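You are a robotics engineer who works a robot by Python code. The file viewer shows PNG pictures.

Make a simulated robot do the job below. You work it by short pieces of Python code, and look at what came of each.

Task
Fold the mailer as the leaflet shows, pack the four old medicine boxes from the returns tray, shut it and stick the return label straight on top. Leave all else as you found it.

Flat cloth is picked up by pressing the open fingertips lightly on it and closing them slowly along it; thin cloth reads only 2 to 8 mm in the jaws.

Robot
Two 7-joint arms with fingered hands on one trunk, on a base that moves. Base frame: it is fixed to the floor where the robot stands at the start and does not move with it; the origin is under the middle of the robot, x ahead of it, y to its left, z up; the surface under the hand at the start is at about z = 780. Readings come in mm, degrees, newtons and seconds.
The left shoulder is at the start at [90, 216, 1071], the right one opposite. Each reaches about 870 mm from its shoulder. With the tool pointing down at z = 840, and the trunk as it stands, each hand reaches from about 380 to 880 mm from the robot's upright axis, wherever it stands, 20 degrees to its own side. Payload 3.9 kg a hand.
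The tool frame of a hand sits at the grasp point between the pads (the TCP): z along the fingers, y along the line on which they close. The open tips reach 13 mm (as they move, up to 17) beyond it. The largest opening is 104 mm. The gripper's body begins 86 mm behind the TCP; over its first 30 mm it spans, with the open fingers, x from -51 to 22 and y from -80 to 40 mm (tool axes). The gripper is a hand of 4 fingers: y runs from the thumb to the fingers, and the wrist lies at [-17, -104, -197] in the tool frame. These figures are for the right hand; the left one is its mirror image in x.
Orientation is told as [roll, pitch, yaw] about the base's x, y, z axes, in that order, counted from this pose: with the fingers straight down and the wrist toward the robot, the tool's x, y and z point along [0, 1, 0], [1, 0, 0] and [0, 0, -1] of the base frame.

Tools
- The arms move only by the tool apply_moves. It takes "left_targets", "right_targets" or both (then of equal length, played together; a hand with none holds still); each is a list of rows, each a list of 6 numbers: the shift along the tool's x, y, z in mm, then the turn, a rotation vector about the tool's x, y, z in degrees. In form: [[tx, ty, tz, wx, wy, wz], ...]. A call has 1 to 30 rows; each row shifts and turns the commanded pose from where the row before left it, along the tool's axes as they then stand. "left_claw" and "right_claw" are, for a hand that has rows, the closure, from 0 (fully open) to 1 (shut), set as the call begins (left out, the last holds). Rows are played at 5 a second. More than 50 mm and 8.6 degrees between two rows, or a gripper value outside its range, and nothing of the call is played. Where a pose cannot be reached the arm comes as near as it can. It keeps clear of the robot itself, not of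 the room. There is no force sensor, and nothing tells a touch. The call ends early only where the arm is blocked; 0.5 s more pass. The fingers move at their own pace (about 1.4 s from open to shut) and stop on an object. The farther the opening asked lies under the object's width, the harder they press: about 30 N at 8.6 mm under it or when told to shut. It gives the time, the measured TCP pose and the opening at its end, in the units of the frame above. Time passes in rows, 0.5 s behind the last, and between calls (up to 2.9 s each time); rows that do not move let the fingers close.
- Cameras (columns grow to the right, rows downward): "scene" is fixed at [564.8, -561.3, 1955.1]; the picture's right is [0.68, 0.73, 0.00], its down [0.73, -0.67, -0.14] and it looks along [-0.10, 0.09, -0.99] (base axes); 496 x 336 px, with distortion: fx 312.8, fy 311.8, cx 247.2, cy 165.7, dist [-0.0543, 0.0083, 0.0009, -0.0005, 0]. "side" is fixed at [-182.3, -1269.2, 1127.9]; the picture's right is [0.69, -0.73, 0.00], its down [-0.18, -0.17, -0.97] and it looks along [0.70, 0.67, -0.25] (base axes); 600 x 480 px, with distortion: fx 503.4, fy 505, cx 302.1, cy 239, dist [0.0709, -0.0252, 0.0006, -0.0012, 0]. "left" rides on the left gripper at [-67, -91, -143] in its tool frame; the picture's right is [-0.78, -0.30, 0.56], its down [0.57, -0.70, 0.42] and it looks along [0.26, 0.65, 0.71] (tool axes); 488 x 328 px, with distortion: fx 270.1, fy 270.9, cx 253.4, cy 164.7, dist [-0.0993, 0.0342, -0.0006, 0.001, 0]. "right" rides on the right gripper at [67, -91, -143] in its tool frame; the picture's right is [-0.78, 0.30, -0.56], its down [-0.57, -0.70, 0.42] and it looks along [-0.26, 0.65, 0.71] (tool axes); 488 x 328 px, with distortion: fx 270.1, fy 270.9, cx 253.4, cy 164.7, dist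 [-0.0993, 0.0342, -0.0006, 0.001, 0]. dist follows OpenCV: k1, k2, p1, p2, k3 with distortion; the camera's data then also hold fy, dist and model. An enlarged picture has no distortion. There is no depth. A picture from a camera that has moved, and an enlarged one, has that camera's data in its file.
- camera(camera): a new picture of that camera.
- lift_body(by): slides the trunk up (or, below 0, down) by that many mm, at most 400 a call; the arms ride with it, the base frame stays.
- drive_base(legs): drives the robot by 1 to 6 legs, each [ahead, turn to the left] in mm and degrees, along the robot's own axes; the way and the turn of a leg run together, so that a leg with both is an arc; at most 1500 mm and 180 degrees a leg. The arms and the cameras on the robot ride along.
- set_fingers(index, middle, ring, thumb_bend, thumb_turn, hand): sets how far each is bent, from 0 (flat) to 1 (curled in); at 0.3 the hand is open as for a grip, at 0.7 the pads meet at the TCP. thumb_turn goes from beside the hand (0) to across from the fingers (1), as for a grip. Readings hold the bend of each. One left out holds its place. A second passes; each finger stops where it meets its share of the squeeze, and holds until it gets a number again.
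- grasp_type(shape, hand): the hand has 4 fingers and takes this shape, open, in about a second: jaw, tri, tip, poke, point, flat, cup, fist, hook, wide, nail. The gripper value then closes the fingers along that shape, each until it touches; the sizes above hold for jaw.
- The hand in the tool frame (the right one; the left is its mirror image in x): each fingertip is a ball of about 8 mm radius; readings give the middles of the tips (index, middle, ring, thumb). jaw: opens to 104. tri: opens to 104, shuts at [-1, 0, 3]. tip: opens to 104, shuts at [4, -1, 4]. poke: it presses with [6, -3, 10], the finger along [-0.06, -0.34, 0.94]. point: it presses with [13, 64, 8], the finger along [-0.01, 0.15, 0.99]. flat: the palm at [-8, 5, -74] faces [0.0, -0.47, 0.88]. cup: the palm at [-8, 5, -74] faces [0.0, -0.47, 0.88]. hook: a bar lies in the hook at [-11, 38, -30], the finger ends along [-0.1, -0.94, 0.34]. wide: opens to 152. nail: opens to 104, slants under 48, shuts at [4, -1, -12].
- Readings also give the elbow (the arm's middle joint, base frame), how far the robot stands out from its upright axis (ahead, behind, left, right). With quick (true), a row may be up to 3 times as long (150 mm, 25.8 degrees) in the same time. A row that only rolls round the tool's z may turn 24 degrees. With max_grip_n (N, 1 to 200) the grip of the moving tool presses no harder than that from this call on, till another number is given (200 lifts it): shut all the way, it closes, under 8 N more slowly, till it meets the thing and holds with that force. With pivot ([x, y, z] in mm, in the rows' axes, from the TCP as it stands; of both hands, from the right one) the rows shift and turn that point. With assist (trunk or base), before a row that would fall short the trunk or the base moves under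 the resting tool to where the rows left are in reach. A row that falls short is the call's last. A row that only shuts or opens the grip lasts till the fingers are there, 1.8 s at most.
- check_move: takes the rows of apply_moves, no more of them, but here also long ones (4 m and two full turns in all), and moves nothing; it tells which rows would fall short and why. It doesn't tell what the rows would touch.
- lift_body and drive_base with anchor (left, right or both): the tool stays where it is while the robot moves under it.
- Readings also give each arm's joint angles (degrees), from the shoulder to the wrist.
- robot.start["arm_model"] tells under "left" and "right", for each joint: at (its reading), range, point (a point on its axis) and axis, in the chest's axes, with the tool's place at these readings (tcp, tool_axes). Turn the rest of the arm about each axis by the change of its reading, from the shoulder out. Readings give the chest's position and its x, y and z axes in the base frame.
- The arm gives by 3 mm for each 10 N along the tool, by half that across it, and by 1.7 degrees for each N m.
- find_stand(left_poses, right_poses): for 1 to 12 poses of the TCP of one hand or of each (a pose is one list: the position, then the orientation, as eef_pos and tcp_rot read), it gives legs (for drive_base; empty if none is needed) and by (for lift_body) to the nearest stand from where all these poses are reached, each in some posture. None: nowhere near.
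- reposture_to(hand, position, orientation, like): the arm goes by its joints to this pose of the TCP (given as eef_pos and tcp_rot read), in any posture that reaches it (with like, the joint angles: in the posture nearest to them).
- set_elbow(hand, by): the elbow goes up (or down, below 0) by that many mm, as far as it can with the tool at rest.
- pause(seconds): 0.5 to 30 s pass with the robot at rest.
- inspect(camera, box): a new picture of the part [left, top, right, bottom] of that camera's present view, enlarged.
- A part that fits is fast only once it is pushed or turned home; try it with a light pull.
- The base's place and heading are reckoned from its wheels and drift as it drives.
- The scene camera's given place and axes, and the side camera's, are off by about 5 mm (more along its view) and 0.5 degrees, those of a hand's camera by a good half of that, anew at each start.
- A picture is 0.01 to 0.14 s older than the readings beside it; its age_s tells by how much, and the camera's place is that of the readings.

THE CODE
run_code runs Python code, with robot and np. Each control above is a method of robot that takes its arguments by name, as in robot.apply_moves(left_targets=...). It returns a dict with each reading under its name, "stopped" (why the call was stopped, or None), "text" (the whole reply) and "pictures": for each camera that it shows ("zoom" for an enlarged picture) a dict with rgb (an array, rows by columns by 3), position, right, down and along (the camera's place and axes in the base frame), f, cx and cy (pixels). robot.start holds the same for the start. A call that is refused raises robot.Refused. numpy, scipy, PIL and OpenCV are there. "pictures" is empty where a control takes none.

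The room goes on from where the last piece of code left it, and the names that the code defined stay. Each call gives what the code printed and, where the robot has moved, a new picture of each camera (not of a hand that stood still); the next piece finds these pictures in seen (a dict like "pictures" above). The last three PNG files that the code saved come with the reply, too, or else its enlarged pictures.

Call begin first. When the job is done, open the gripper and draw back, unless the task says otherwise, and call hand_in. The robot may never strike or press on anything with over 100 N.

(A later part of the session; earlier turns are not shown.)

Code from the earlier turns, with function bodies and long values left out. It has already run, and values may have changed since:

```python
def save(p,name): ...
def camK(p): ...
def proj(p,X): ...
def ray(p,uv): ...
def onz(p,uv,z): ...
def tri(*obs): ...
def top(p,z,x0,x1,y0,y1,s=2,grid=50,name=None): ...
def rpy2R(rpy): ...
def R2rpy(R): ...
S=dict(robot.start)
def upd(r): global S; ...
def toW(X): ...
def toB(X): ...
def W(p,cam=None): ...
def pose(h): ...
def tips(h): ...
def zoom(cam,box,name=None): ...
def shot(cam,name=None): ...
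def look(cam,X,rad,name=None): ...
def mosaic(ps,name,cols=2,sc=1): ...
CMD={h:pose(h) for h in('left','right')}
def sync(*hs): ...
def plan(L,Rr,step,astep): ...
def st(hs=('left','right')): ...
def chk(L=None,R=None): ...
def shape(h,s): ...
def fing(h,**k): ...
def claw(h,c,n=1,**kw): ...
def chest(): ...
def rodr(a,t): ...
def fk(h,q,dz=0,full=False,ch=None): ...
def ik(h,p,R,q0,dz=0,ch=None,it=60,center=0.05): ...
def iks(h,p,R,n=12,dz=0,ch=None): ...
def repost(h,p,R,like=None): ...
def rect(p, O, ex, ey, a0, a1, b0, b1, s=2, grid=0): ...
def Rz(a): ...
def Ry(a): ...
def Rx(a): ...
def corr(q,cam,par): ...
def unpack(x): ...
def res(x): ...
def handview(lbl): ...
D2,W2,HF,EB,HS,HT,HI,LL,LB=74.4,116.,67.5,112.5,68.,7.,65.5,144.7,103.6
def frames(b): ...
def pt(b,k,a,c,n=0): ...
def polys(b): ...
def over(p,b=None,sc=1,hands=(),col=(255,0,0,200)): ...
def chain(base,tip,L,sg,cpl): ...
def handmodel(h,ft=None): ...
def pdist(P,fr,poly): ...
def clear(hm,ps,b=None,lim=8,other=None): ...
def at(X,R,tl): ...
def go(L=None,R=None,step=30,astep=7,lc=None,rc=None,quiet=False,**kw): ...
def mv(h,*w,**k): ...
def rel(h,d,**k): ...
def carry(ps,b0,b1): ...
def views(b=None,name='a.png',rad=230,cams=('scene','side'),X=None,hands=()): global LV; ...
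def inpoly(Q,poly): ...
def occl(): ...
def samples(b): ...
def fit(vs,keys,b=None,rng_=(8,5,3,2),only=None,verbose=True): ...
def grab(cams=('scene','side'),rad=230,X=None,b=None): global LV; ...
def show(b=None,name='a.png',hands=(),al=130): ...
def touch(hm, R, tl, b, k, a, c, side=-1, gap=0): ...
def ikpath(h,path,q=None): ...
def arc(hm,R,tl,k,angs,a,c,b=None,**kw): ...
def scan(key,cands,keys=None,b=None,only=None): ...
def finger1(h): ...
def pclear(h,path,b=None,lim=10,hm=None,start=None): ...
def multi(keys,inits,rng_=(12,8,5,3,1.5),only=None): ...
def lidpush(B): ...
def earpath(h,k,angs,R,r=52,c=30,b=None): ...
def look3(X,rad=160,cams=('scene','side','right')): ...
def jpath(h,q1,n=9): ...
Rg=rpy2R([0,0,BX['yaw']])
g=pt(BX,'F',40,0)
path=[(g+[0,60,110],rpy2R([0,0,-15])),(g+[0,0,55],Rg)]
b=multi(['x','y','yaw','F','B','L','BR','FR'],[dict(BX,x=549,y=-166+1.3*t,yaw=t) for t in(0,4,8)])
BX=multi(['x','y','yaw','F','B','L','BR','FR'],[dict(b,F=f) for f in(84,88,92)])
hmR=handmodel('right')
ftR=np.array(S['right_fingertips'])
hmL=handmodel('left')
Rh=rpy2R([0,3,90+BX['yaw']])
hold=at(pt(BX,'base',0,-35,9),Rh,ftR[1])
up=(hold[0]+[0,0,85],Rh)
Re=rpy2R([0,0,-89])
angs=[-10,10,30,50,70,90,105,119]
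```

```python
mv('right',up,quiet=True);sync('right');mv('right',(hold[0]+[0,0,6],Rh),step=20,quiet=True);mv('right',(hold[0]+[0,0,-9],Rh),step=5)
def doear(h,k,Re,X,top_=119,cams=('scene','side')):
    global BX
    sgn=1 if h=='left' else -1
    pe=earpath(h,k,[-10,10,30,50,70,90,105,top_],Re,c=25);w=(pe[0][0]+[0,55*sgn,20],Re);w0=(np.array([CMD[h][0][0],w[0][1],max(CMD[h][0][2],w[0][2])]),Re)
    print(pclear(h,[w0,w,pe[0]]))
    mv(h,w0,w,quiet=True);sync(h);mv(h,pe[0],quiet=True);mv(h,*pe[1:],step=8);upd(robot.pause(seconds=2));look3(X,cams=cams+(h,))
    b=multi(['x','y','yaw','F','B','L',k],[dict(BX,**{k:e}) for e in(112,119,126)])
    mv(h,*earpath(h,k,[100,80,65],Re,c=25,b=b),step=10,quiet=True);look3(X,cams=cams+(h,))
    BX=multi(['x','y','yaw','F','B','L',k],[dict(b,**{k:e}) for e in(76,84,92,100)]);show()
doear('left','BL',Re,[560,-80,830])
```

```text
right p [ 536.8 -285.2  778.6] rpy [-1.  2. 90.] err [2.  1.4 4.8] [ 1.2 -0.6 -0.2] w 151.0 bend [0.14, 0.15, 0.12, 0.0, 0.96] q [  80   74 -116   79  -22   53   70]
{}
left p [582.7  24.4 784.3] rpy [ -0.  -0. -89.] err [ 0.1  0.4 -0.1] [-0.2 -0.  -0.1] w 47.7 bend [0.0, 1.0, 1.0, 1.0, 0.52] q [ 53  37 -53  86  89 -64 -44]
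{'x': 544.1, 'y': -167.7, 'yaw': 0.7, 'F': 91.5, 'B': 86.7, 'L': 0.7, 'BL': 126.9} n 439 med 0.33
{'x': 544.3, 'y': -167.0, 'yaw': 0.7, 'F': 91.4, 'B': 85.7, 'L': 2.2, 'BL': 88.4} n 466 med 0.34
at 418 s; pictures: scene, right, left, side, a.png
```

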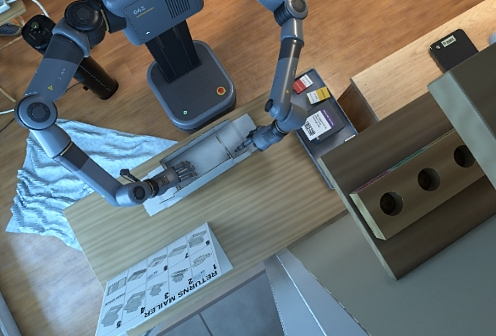

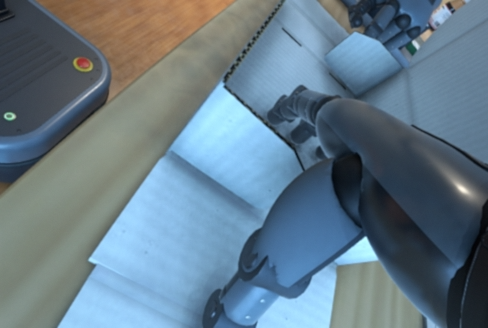

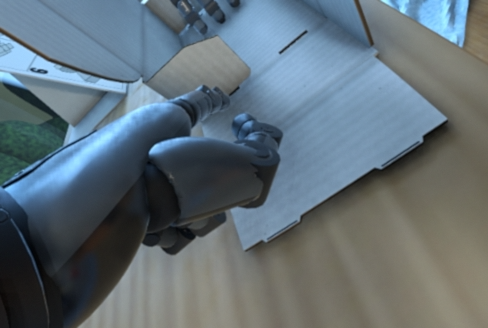

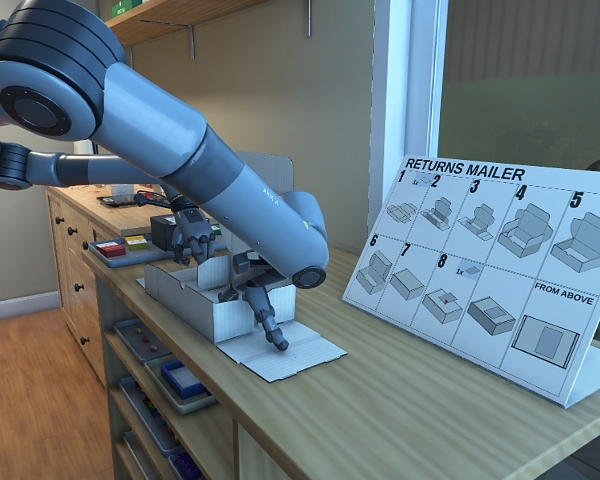

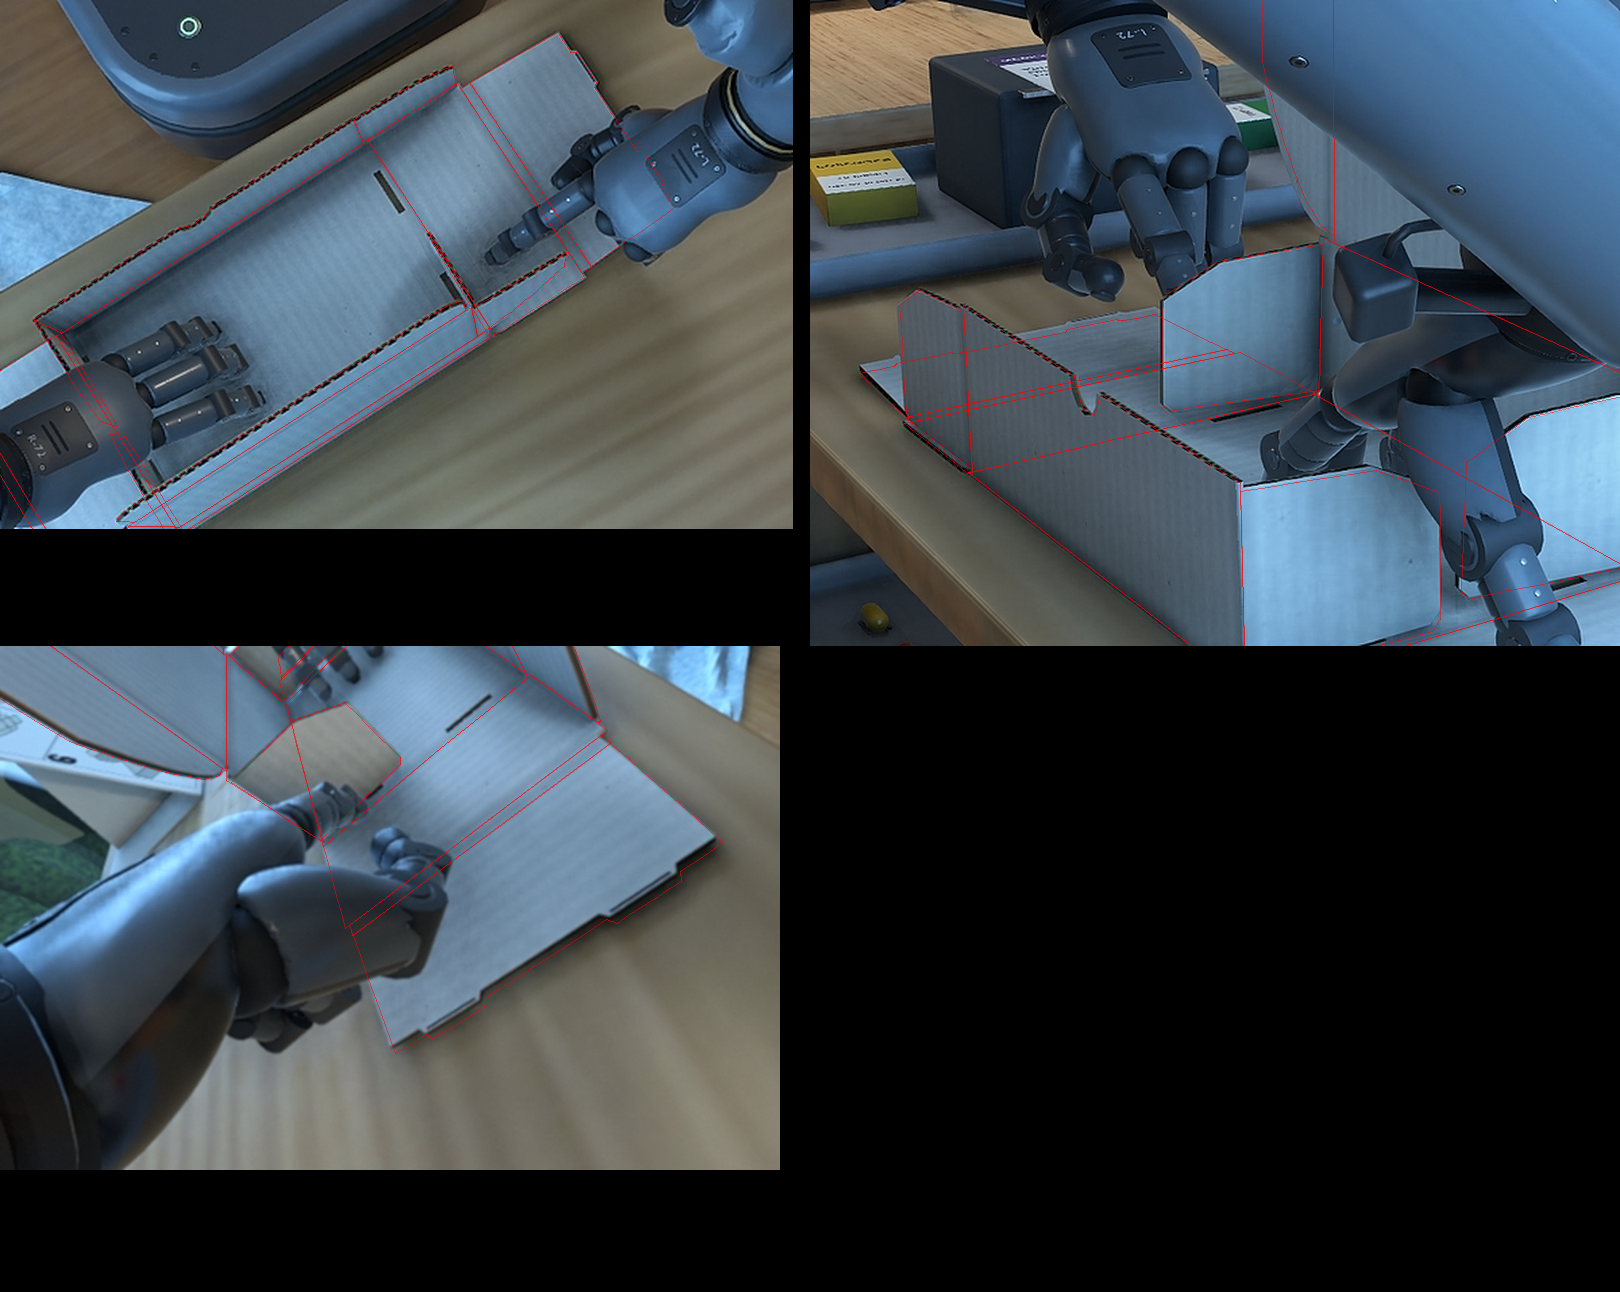

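```python
doear('left','FL',Re,[540,-80,830],top_=119)
```

```text
{}
left p [535.1  24.3 779.6] rpy [ -0.  -0. -89.] err [ 1.3  1.3 -1.3] [-0.1  0.2 -0. ] w 49.3 bend [0.0, 1.0, 1.0, 1.0, 0.52] q [ 48  42 -53  99  84 -62 -37]
{'x': 544.5, 'y': -167.0, 'yaw': 0.6, 'F': 89.3, 'B': 86.9, 'L': 0.5, 'FL': 114.2} n 455 med 0.33
{'x': 544.7, 'y': -166.4, 'yaw': 0.6, 'F': 89.2, 'B': 87.0, 'L': 0.5, 'FL': 88.9} n 490 med 0.39
at 429 s; pictures: scene, left, side, a.png
```

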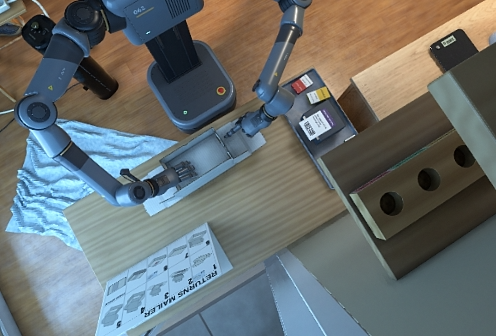

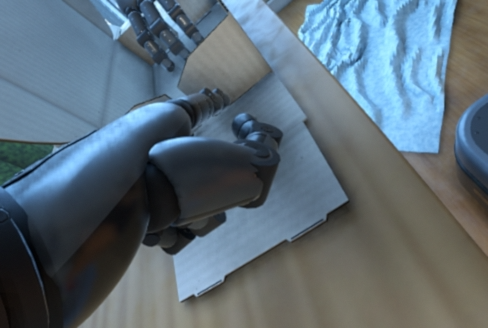

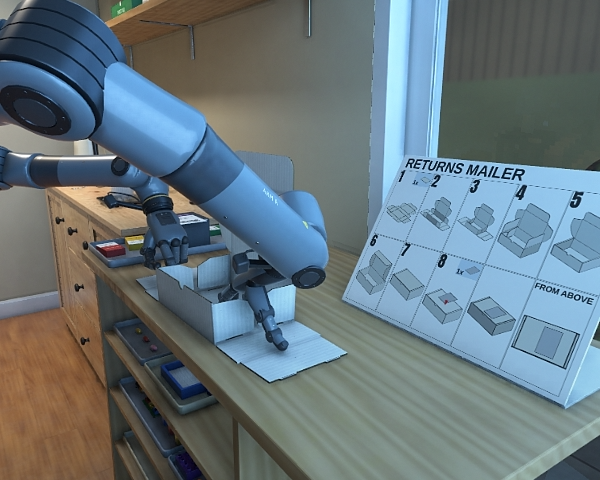

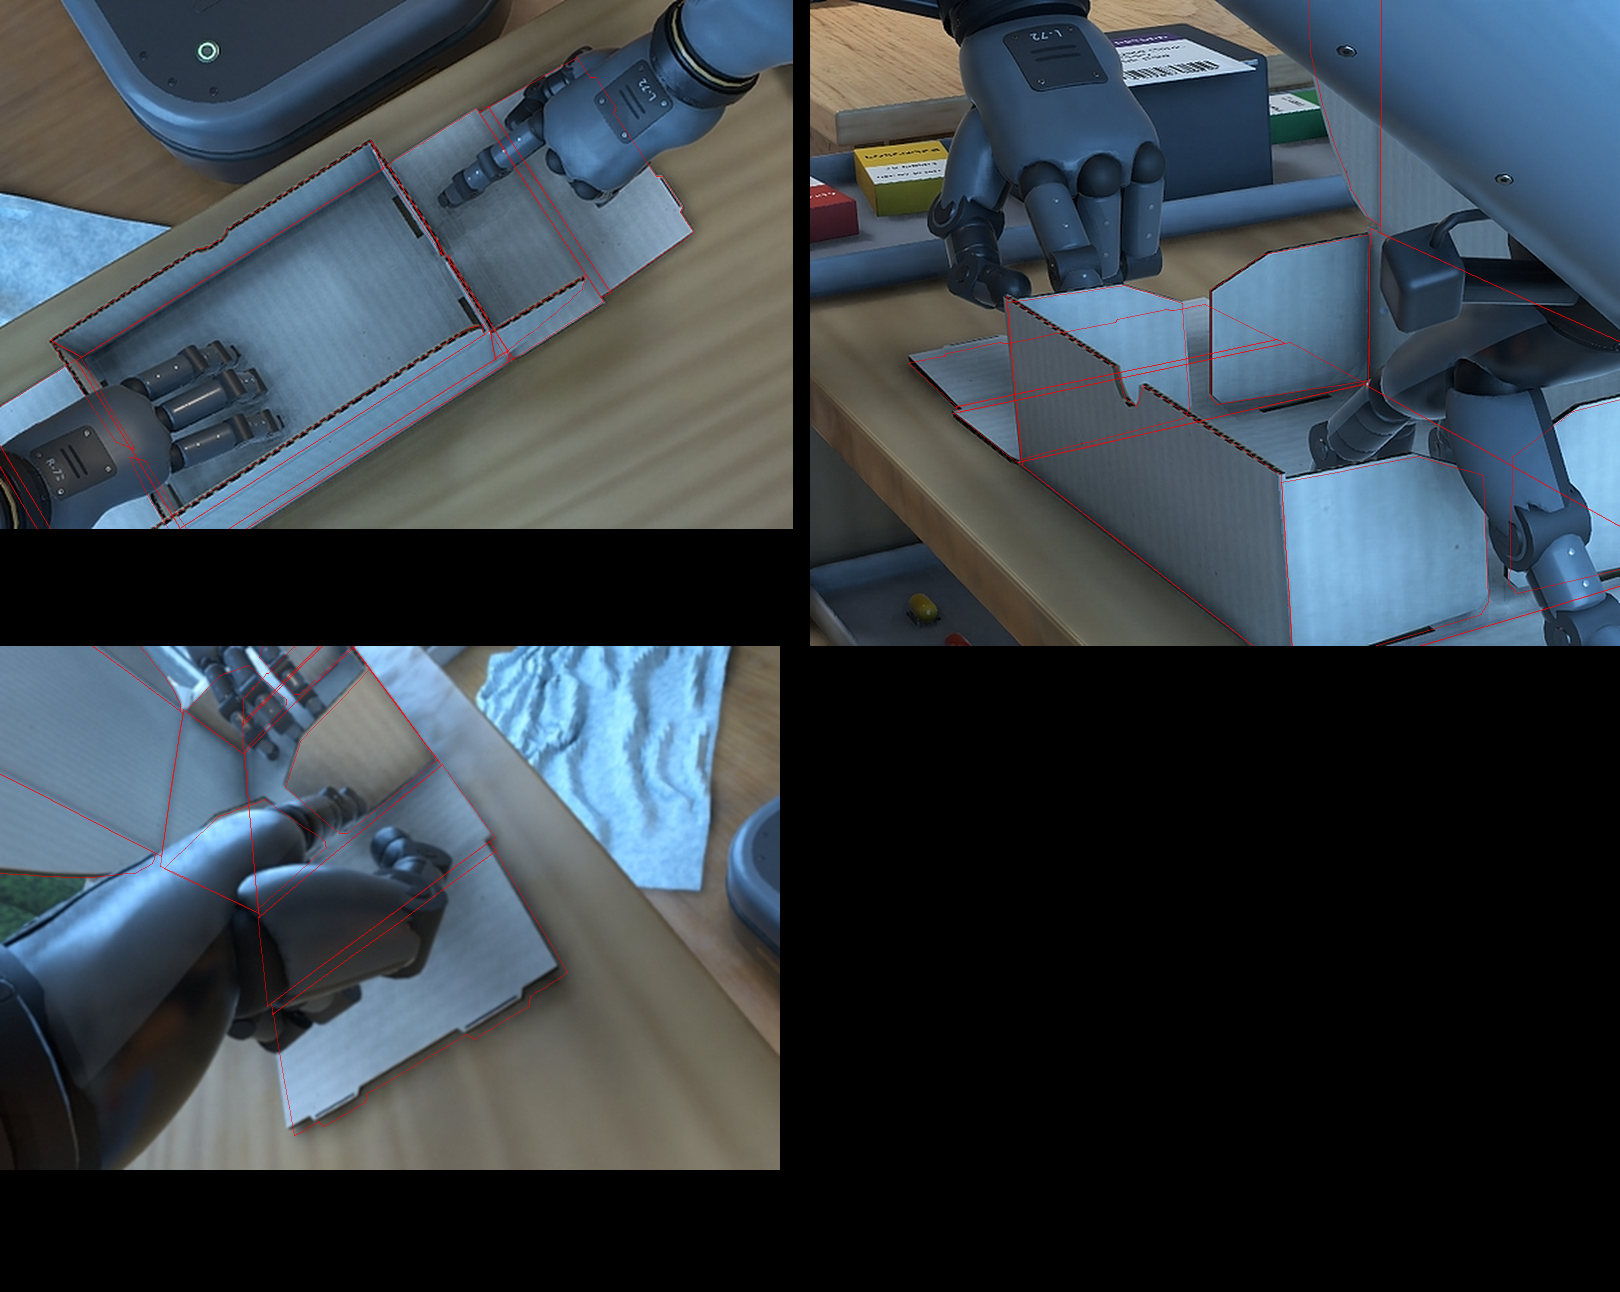

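```python
b=multi(['SL','IL'],[dict(BX,SL=s) for s in(0,2,4)],rng_=(5,3,1.5))
print(pt(b,'IL',HI,0))
mv('left',([520,110,830],rpy2R([0,0,-89])),quiet=True)
v=shot('left');a=look('left',pt(b,'IL',HI,0),60);c=look('side',pt(b,'IL',HI-20,-68),25)
mosaic([a,c],'a.png',sc=1.4)
```

```text
{'SL': -1.6, 'IL': 8.3} n 488 med 0.33
[541.99984733  89.57060282 787.56882533]
at 430 s; pictures: scene, left, side, a.png
```

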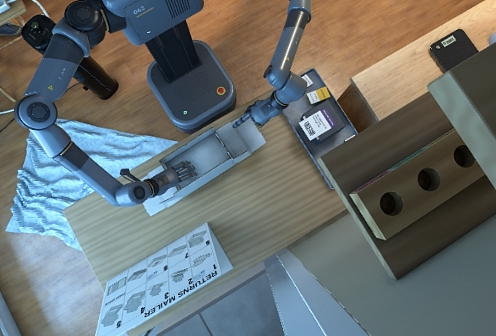

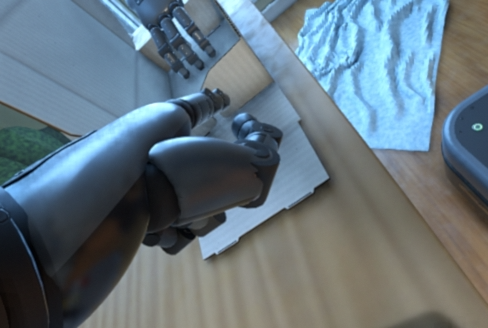

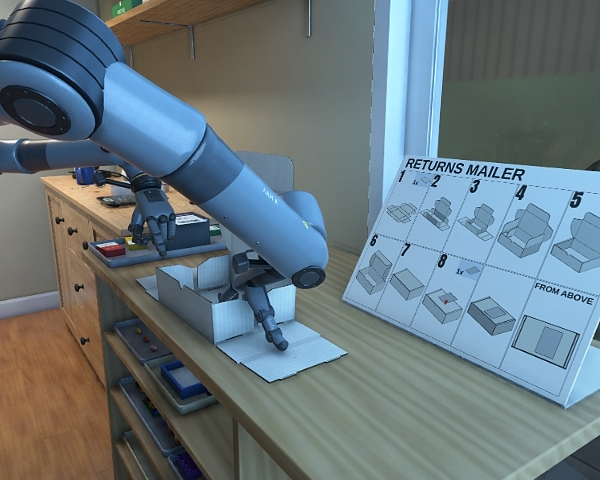

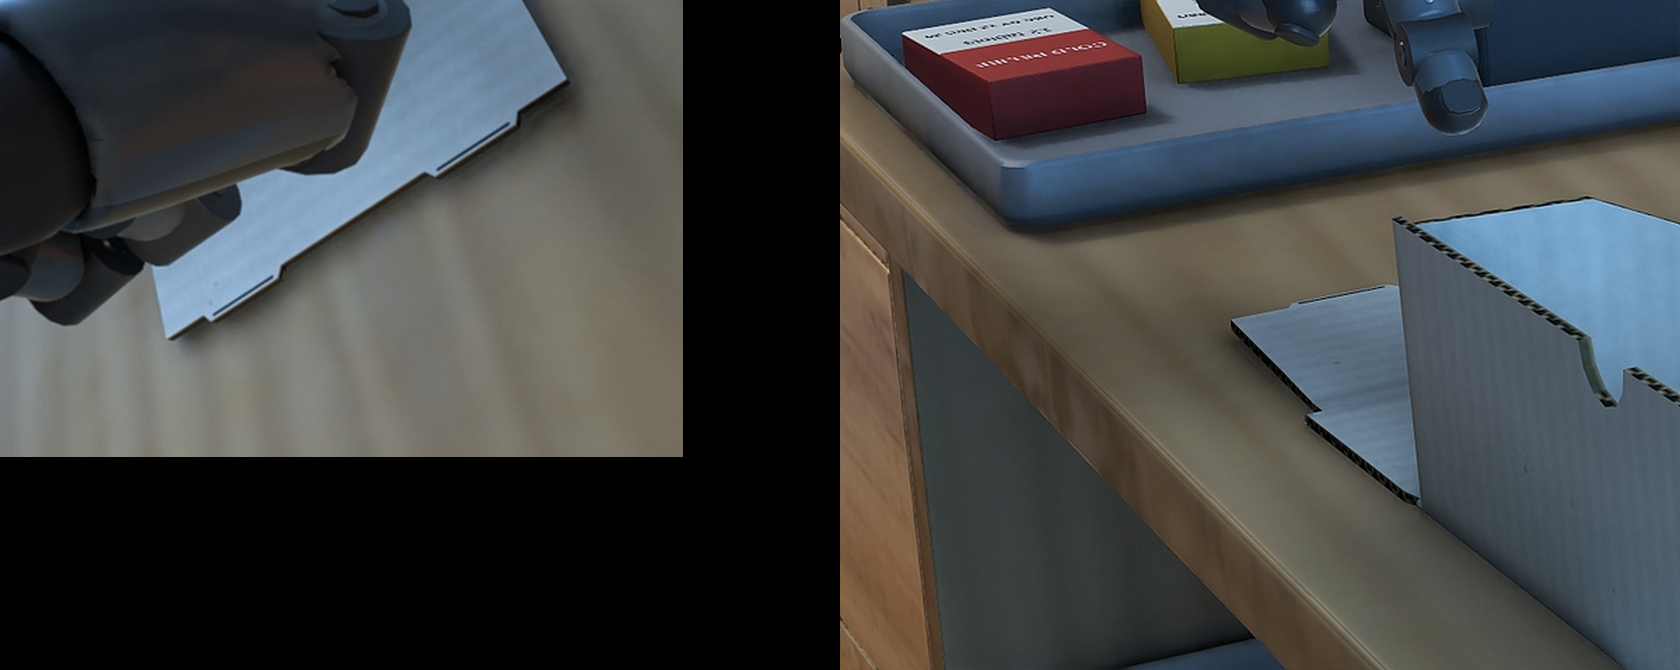

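```python
BX.update(SL=0,IL=5)
mv('left',([500,130,900],rpy2R([0,0,-89])),quiet=True)
shape('left','jaw');claw('left',0.2,2)
FB={}
fing('left',index=0,middle=0,ring=0);fing('left',thumb_bend=0.68,thumb_turn=1.0)
for t in(0,0.1,0.2,0.3,0.4,0.5,0.6,0.68):
    fing('left',index=t,middle=t,ring=t);FB[t]=np.array(S['left_fingertips']);print(t,S['left_fingertips'])
shape('left','nail');claw('left',0.3,2);claw('left',0.55,3);claw('left',0.55,2);print(S['left_fingertips'],S['left_gripper_width'])
```

```text
0 [[-16.2, 95.8, -25.2], [10.8, 105.4, -18.4], [38.5, 97.5, -24.3], [1.1, -16.9, 3.6]]
0.1 [[-15.1, 86.5, -14.3], [11.3, 92.8, -8.7], [36.8, 85.7, -13.0], [-0.2, -12.7, 3.0]]
0.2 [[-14.1, 73.2, -4.1], [11.3, 76.5, -0.4], [35.6, 74.2, -4.2], [-0.8, -7.9, 0.7]]
0.3 [[-12.4, 59.3, 2.7], [11.1, 59.9, 3.6], [34.7, 60.7, 0.7], [-0.2, -10.7, 3.5]]
0.4 [[-12.4, 56.5, 2.6], [10.9, 47.0, 4.2], [34.4, 46.1, 0.2], [-0.2, -10.7, 3.5]]
0.5 [[-11.4, 42.7, 5.8], [11.5, 33.2, 3.6], [32.1, 34.1, 0.0], [-0.2, -10.7, 3.5]]
0.6 [[-8.8, 20.6, 4.0], [10.7, 20.7, 3.9], [31.5, 20.5, 0.2], [-0.2, -10.7, 3.5]]
0.68 [[-8.5, 11.5, 4.4], [10.6, 11.2, 3.6], [29.9, 10.9, 0.9], [-0.2, -10.7, 3.5]]
[[-10.1, 30.1, -12.0], [11.3, -3.3, -44.9], [30.4, -6.7, -54.0], [-0.2, -32.4, -13.1]] 47.5
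at 450 s; pictures: scene, left, side
```

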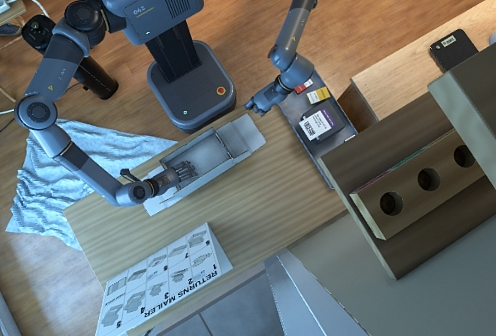

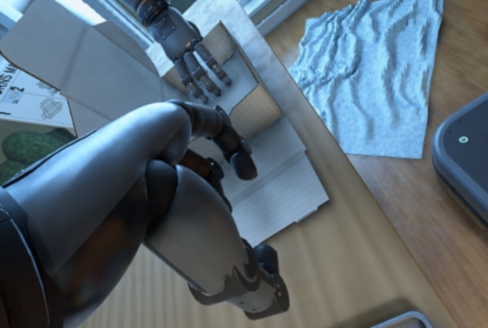

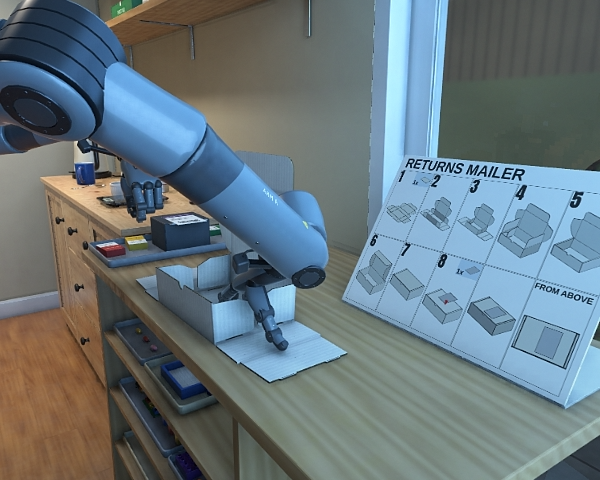

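```python
rel('right',[0,0,-2],quiet=True)
ftL=np.array(S['left_fingertips']);hmL=handmodel('left');Rn=rpy2R([0,-7,-89.4]);E=pt(BX,'IL',HI,0);print(E)
def th(y,z): return at([E[0],y,z],Rn,ftL[3])
print(pclear('left',[th(E[1]+22,830),th(E[1]+22,792)]))
mv('left',th(E[1]+22,830),quiet=True);sync('left');mv('left',th(E[1]+22,792),step=10);print(tips('left')[3])
mv('left',th(E[1]+6,792),step=4);print(tips('left')[3])
a=look('left',E,45);c=look('side',E,40);mosaic([a,c],'b.png',sc=1.4)
mv('left',th(E[1]+5,802),th(E[1]+3,815),step=4);print(tips('left')[3])
look3([540,0,810],rad=140,cams=('scene','side','left'));b=multi(['x','y','yaw','SL','IL'],[dict(BX,SL=s) for s in(0,4,8)]);show(b)
```

```text
[541.99747855  89.79430621 787.51403686]
{'IL': (1, ('idxT', 5.0)), 'table': (1, ('thT', 3.0))}
left p [542.3  79.3 783.2] rpy [ -0.  -7. -89.] err [-0.3  1.3  0.3] [-0.   0.1  0.2] w 47.5 bend [0.61, 0.93, 0.95, 0.4, 1.0] q [ 42  49 -46  99  96 -62 -49]
[541.62717122 113.05368301 792.25411452]
left p [541.2  63.  784.8] rpy [ -0.  -7. -89.] err [-1.3  0.9  1.9] [-0.   0.1  0.2] w 47.5 bend [0.61, 0.93, 0.95, 0.4, 1.0] q [ 43  47 -47  99  94 -61 -47]
[540.56350835  96.71359055 793.85411452]
left p [543.4  59.9 807.8] rpy [ -0.  -7. -89.] err [0.8 0.9 1.9] [-0.   0.2  0.2] w 47.5 bend [0.61, 0.93, 0.95, 0.4, 1.0] q [ 44  48 -46 100  95 -63 -45]
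[542.73410831  93.68125294 816.85440157]
{'x': 544.0, 'y': -166.5, 'yaw': 0.4, 'SL': -0.7, 'IL': 2.9} n 406 med 0.47
at 456 s; pictures: scene, left, side, b.png, a.png
```

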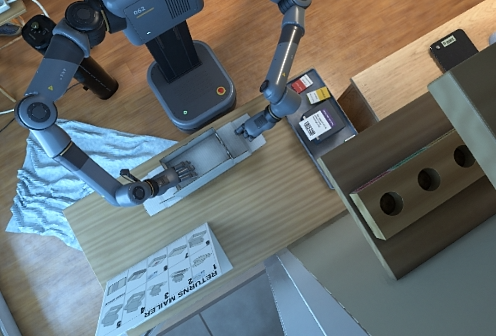

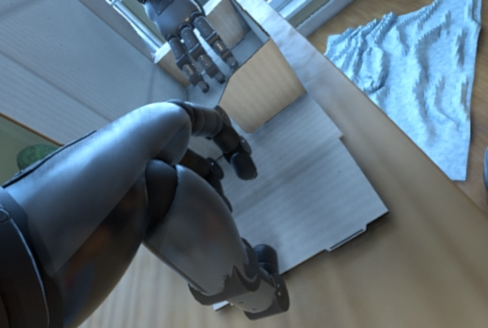

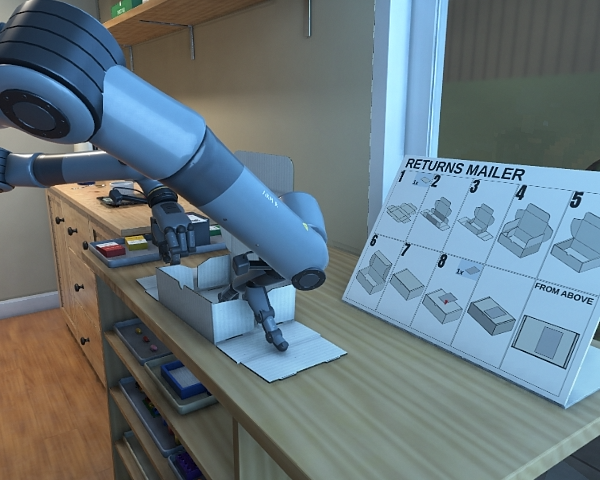

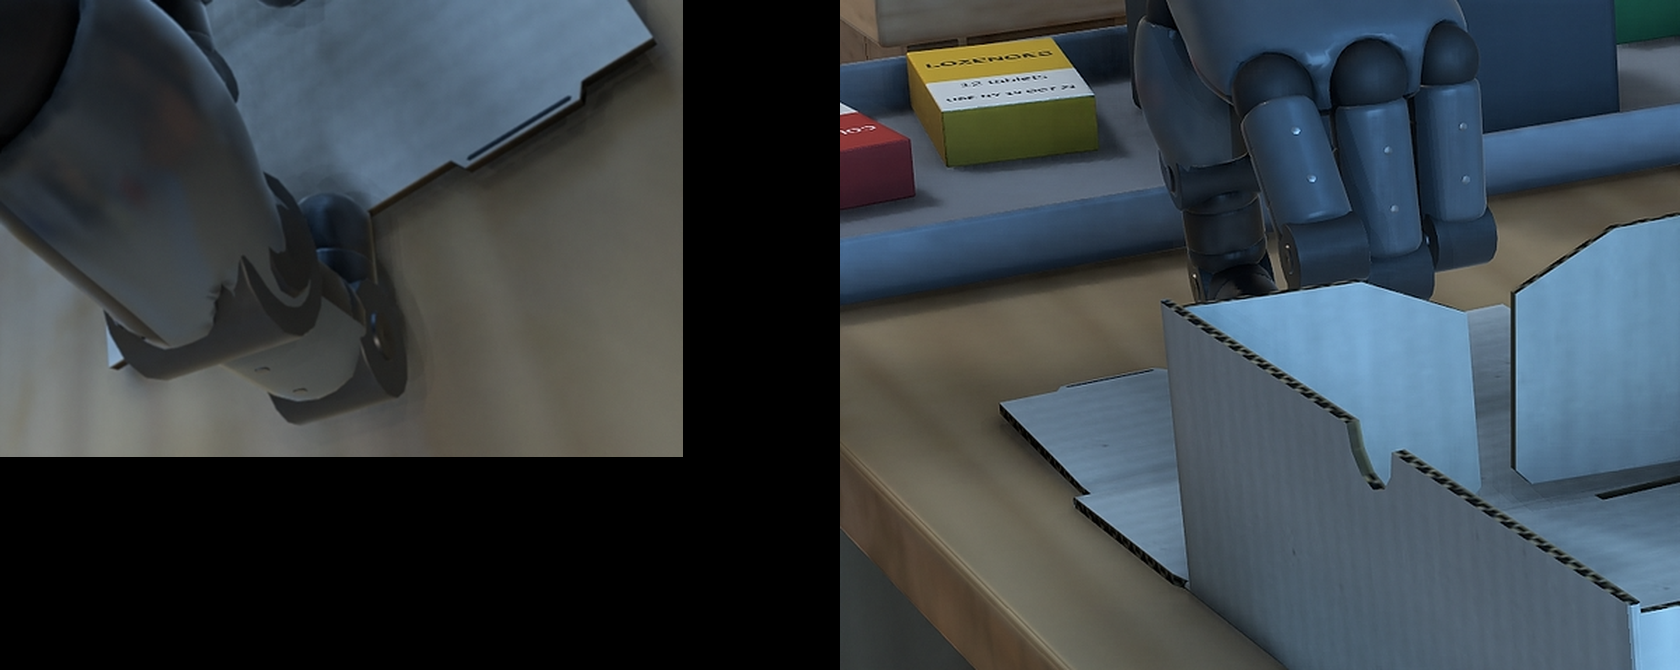

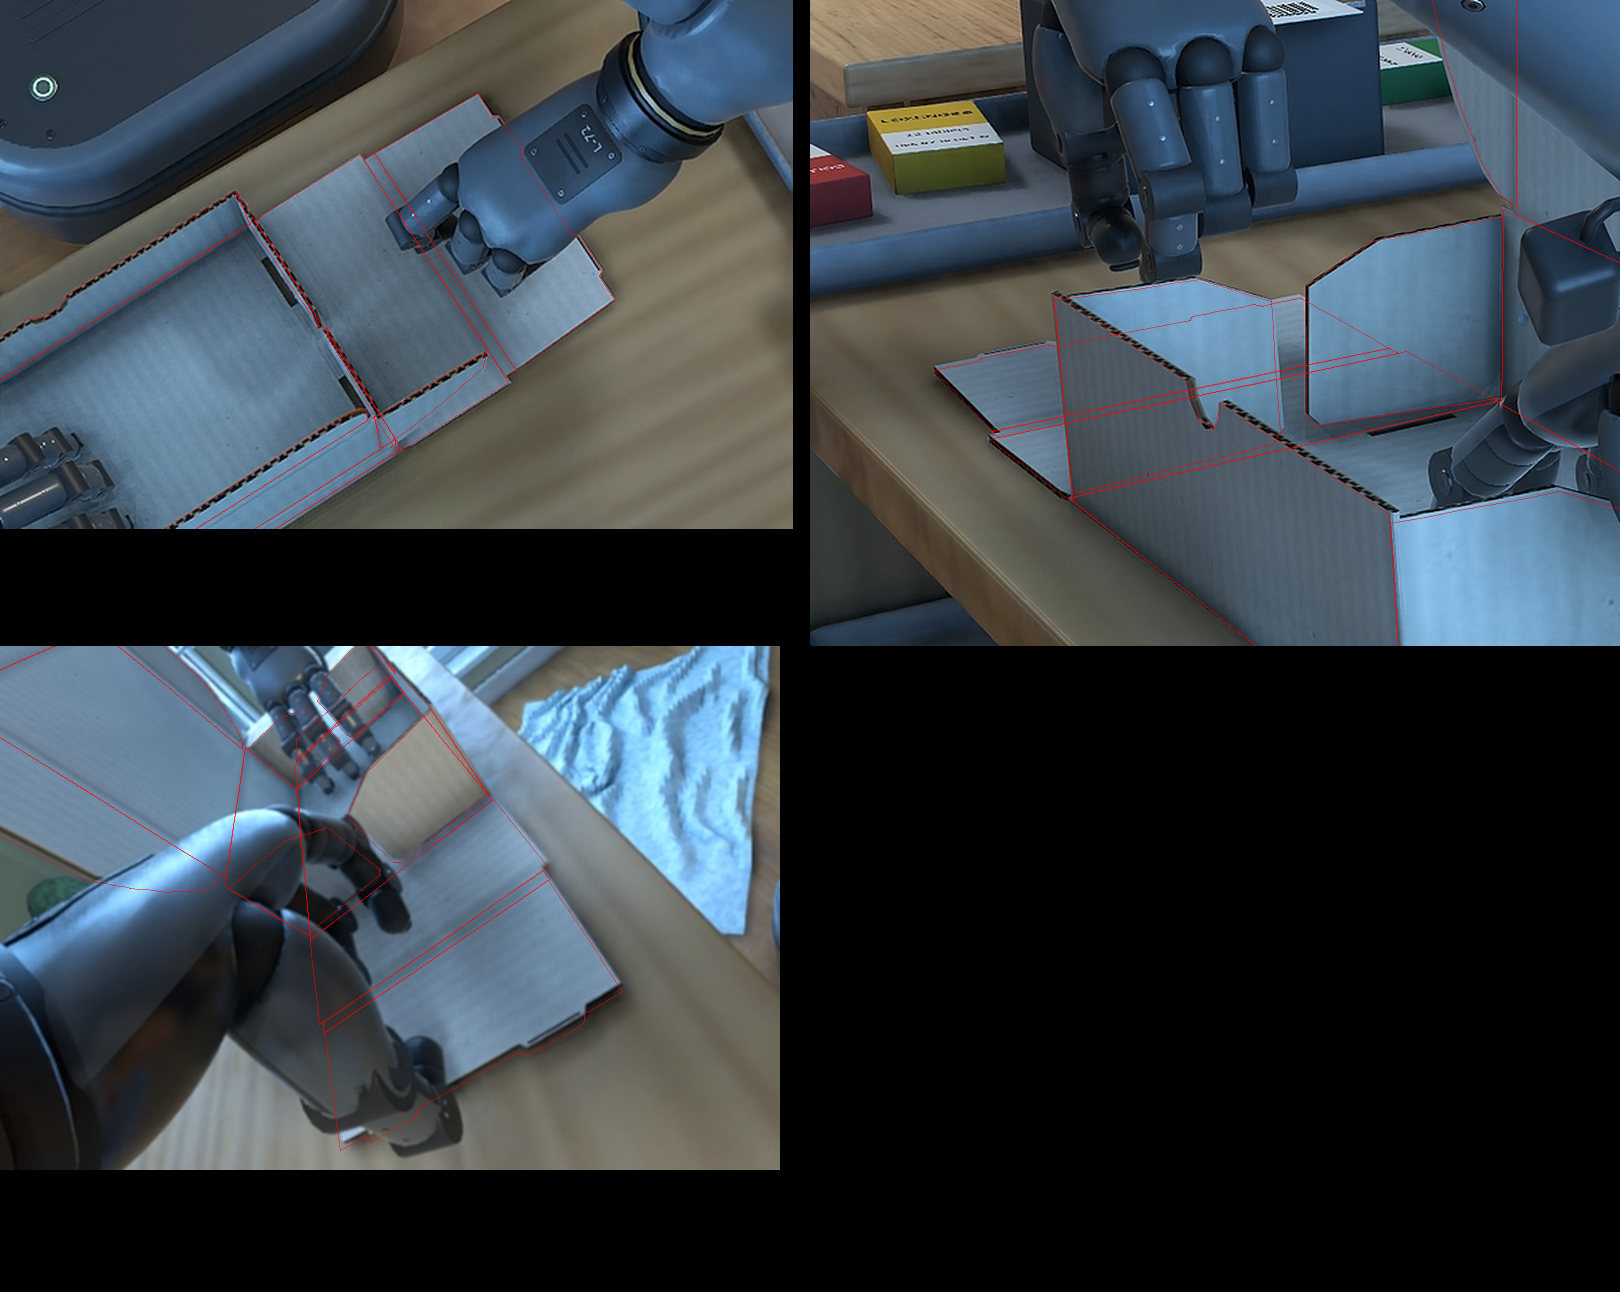

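```python
mv('left',th(E[1]+22,815),th(E[1]+22,795),step=10,quiet=True)
for z in(791,789,787):
    mv('left',th(E[1]+22,z),quiet=True);print(z,tips('left')[3].round(1))
for dy in(10,6,3,0):
    mv('left',th(E[1]+dy,788),step=4,quiet=True);print(dy,tips('left')[3].round(1),S['left_fingertips'][3])
a=look('left',E,45);c=look('side',E,40);mosaic([a,c],'b.png',sc=1.4)
mv('left',th(E[1]+0,798),th(E[1]-1,812),step=4);print(tips('left')[3])
look3([540,0,810],rad=140,cams=('scene','side','left'));b=multi(['x','y','yaw','SL','IL'],[dict(BX,SL=s) for s in(0,4,8)]);show(b)
```

```text
791 [543.  112.9 792.2]
789 [541.8 111.7 792.4]
787 [542.  111.6 789.9]
10 [541.6  99.5 791.1] [-0.2, -32.4, -13.1]
6 [541.5  97.9 789. ] [-1.1, -33.7, -12.7]
3 [541.6  95.4 789.3] [-0.6, -32.6, -12.6]
0 [544.3  91.3 790.3] [0.7, -31.9, -13.6]
left p [544.5  55.8 804.3] rpy [ -0.  -7. -89.] err [2.  0.7 1.4] [0.1 0.1 0.3] w 46.4 bend [0.61, 0.93, 0.95, 0.41, 1.0] q [ 45  47 -47 100  94 -62 -45]
[543.41332811  88.84814305 812.98941159]
{'x': 544.3, 'y': -171.4, 'yaw': 0.4, 'SL': 2.5, 'IL': 16.5} n 406 med 0.31
at 463 s; pictures: scene, left, side, b.png, a.png
```

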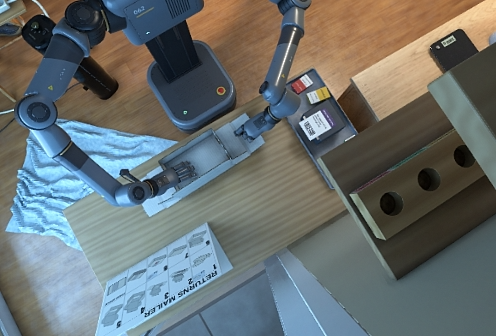

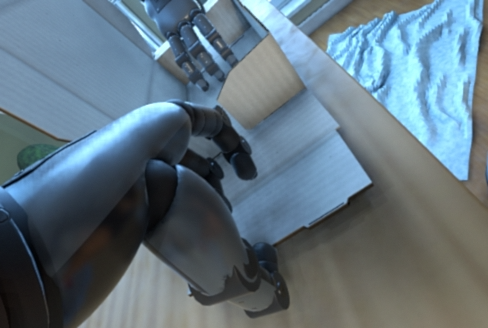

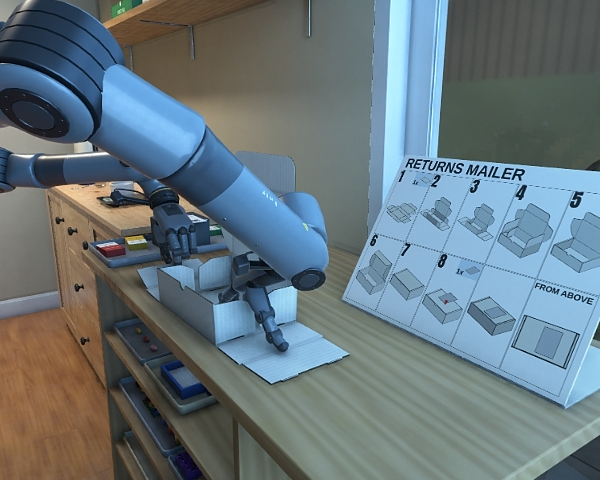

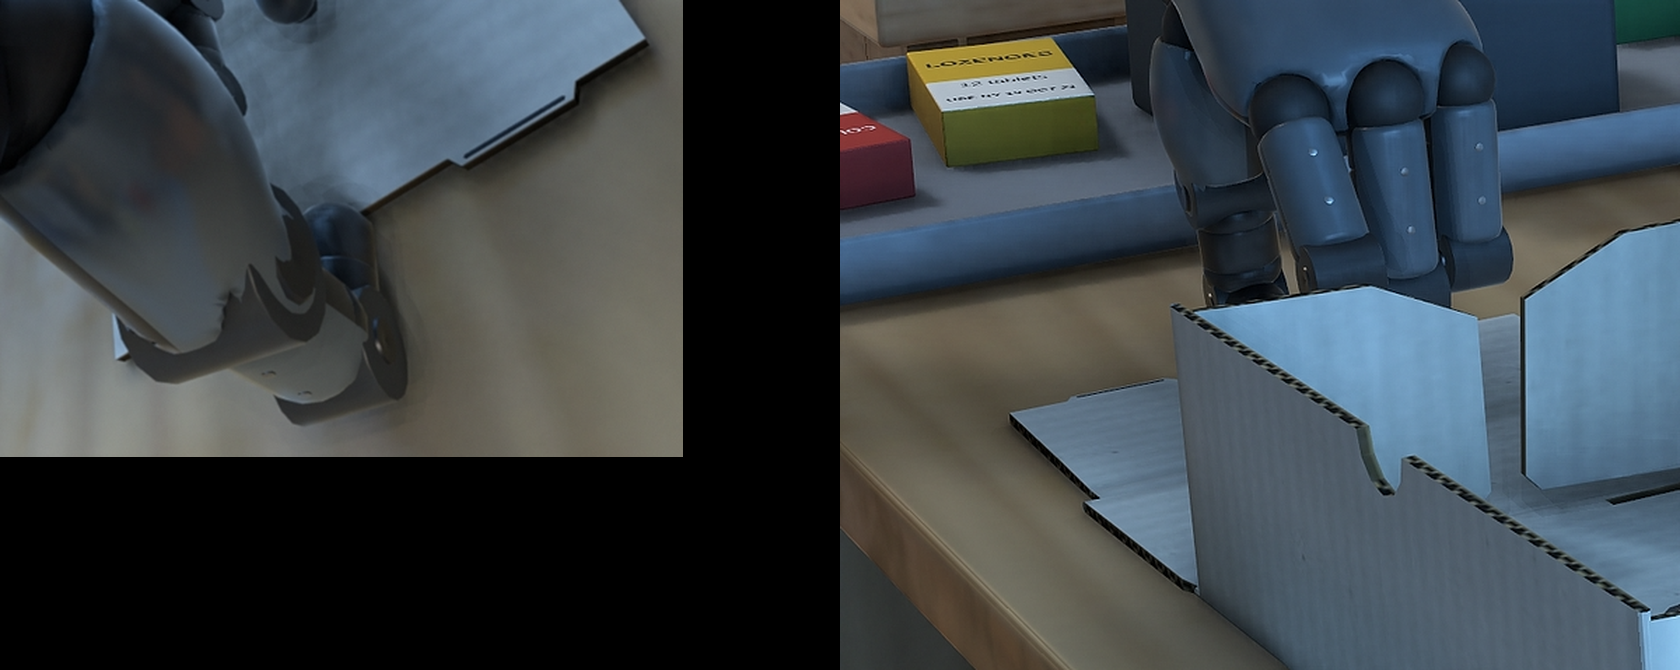

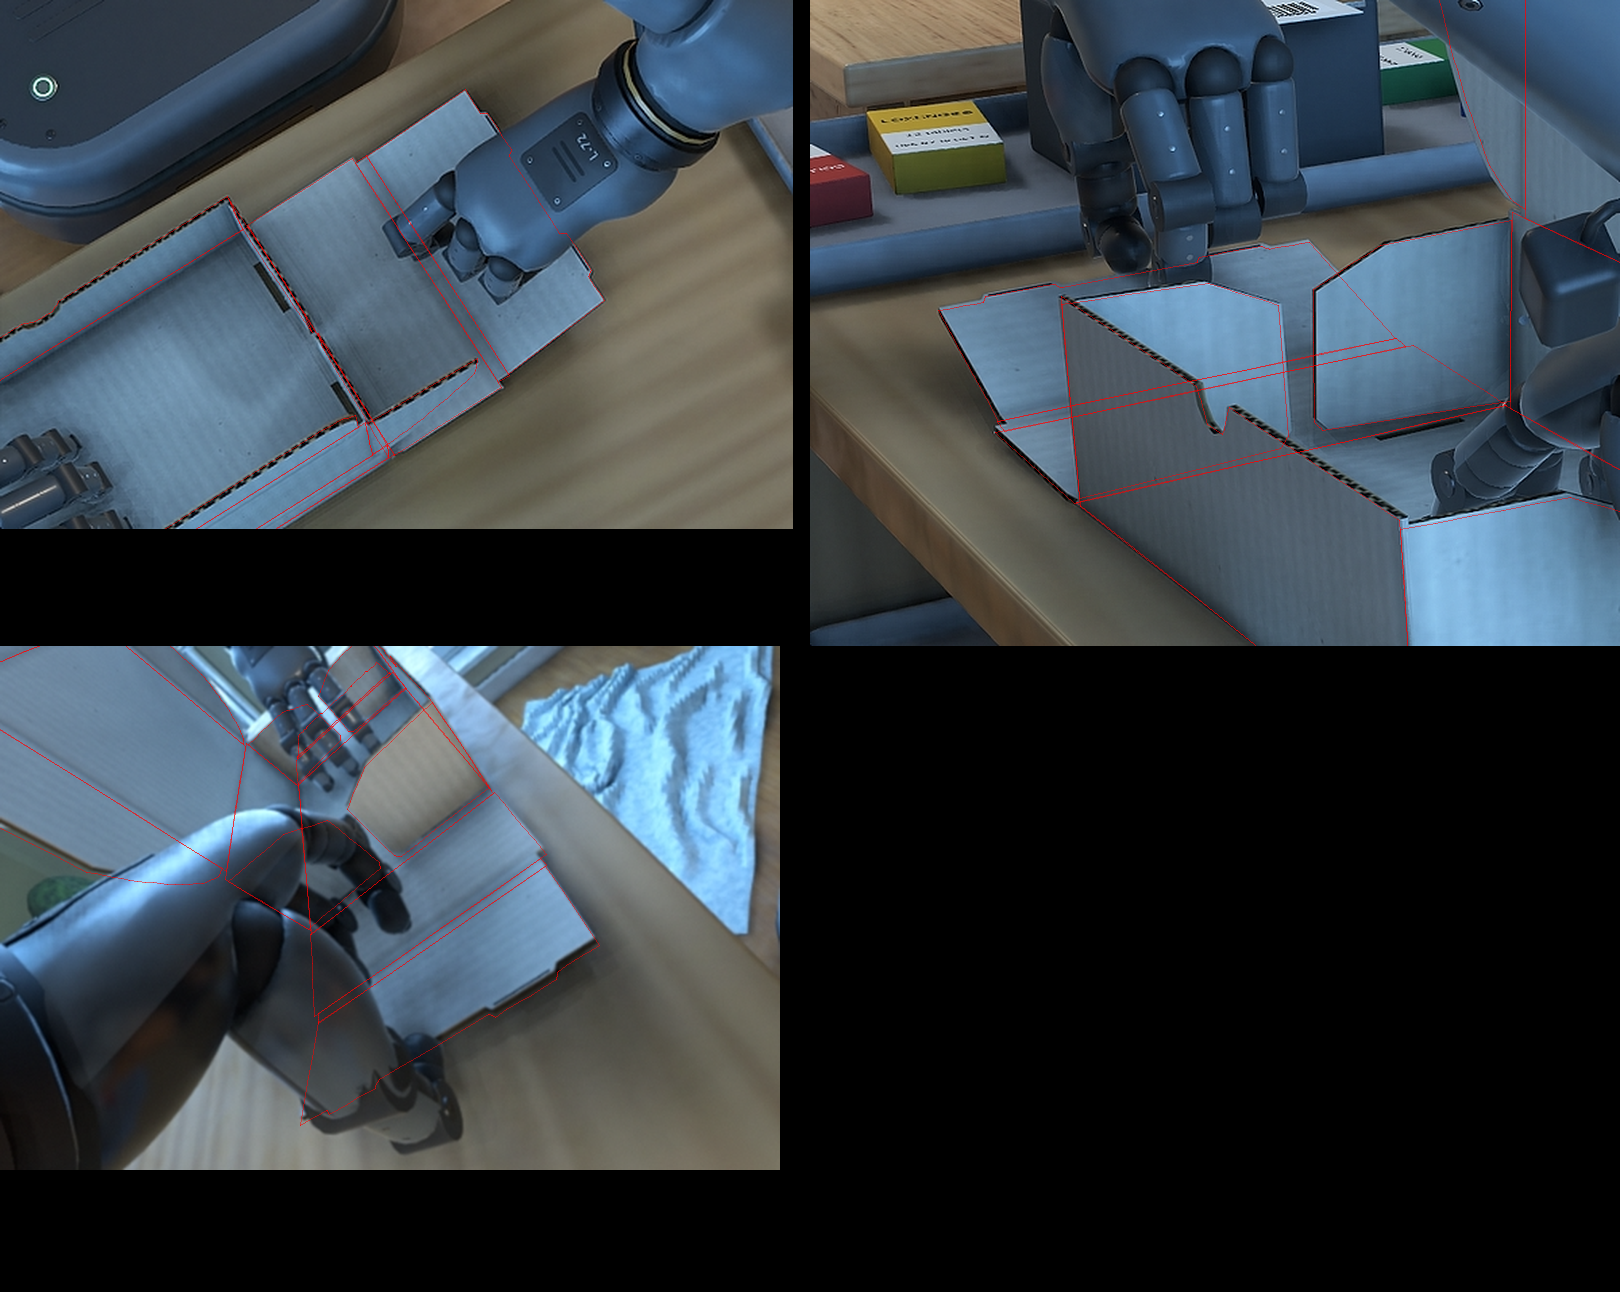

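```python
BX=b;E0=pt(BX,'IL',HI,0);off=CMD['left'][0]-E0;print(E0,off)
path=[(pt(dict(BX,IL=t,SL=2.5+(t-16)*0.05),'IL',HI-1.5,0)+off,Rn) for t in(25,34,42,48)]
mv('left',*path,step=5);upd(robot.pause(seconds=2.5))
look3([540,0,810],rad=140,cams=('scene','side','left'));b=multi(['x','y','yaw','SL','IL'],[dict(BX,IL=s,SL=4) for s in(25,35,45)])
rel('left',[0,25,0],step=8,quiet=True);rel('left',[0,10,40],quiet=True)
look3([540,0,810],rad=140,cams=('scene','side','left'));BX=multi(['x','y','yaw','SL','IL'],[dict(b,IL=s,SL=2) for s in(20,28,36)]);show()
```

```text
[542.71155603  81.3161784  807.02786499] [ -0.16061354 -26.27291073  -4.08165285]
left p [543.8  29.5 838.4] rpy [ -0.  -7. -89.] err [ 1.1 -2.1  2.3] [-0.   0.1  0.1] w 46.9 bend [0.61, 0.93, 0.95, 0.4, 1.0] q [ 48  46 -46 102  93 -64 -40]
{'x': 543.5, 'y': -170.0, 'yaw': -0.1, 'SL': -1.5, 'IL': 59.3} n 397 med 0.5
{'x': 544.1, 'y': -171.0, 'yaw': 0.3, 'SL': -0.7, 'IL': 28.2} n 464 med 0.42
at 472 s; pictures: scene, left, side, a.png
```

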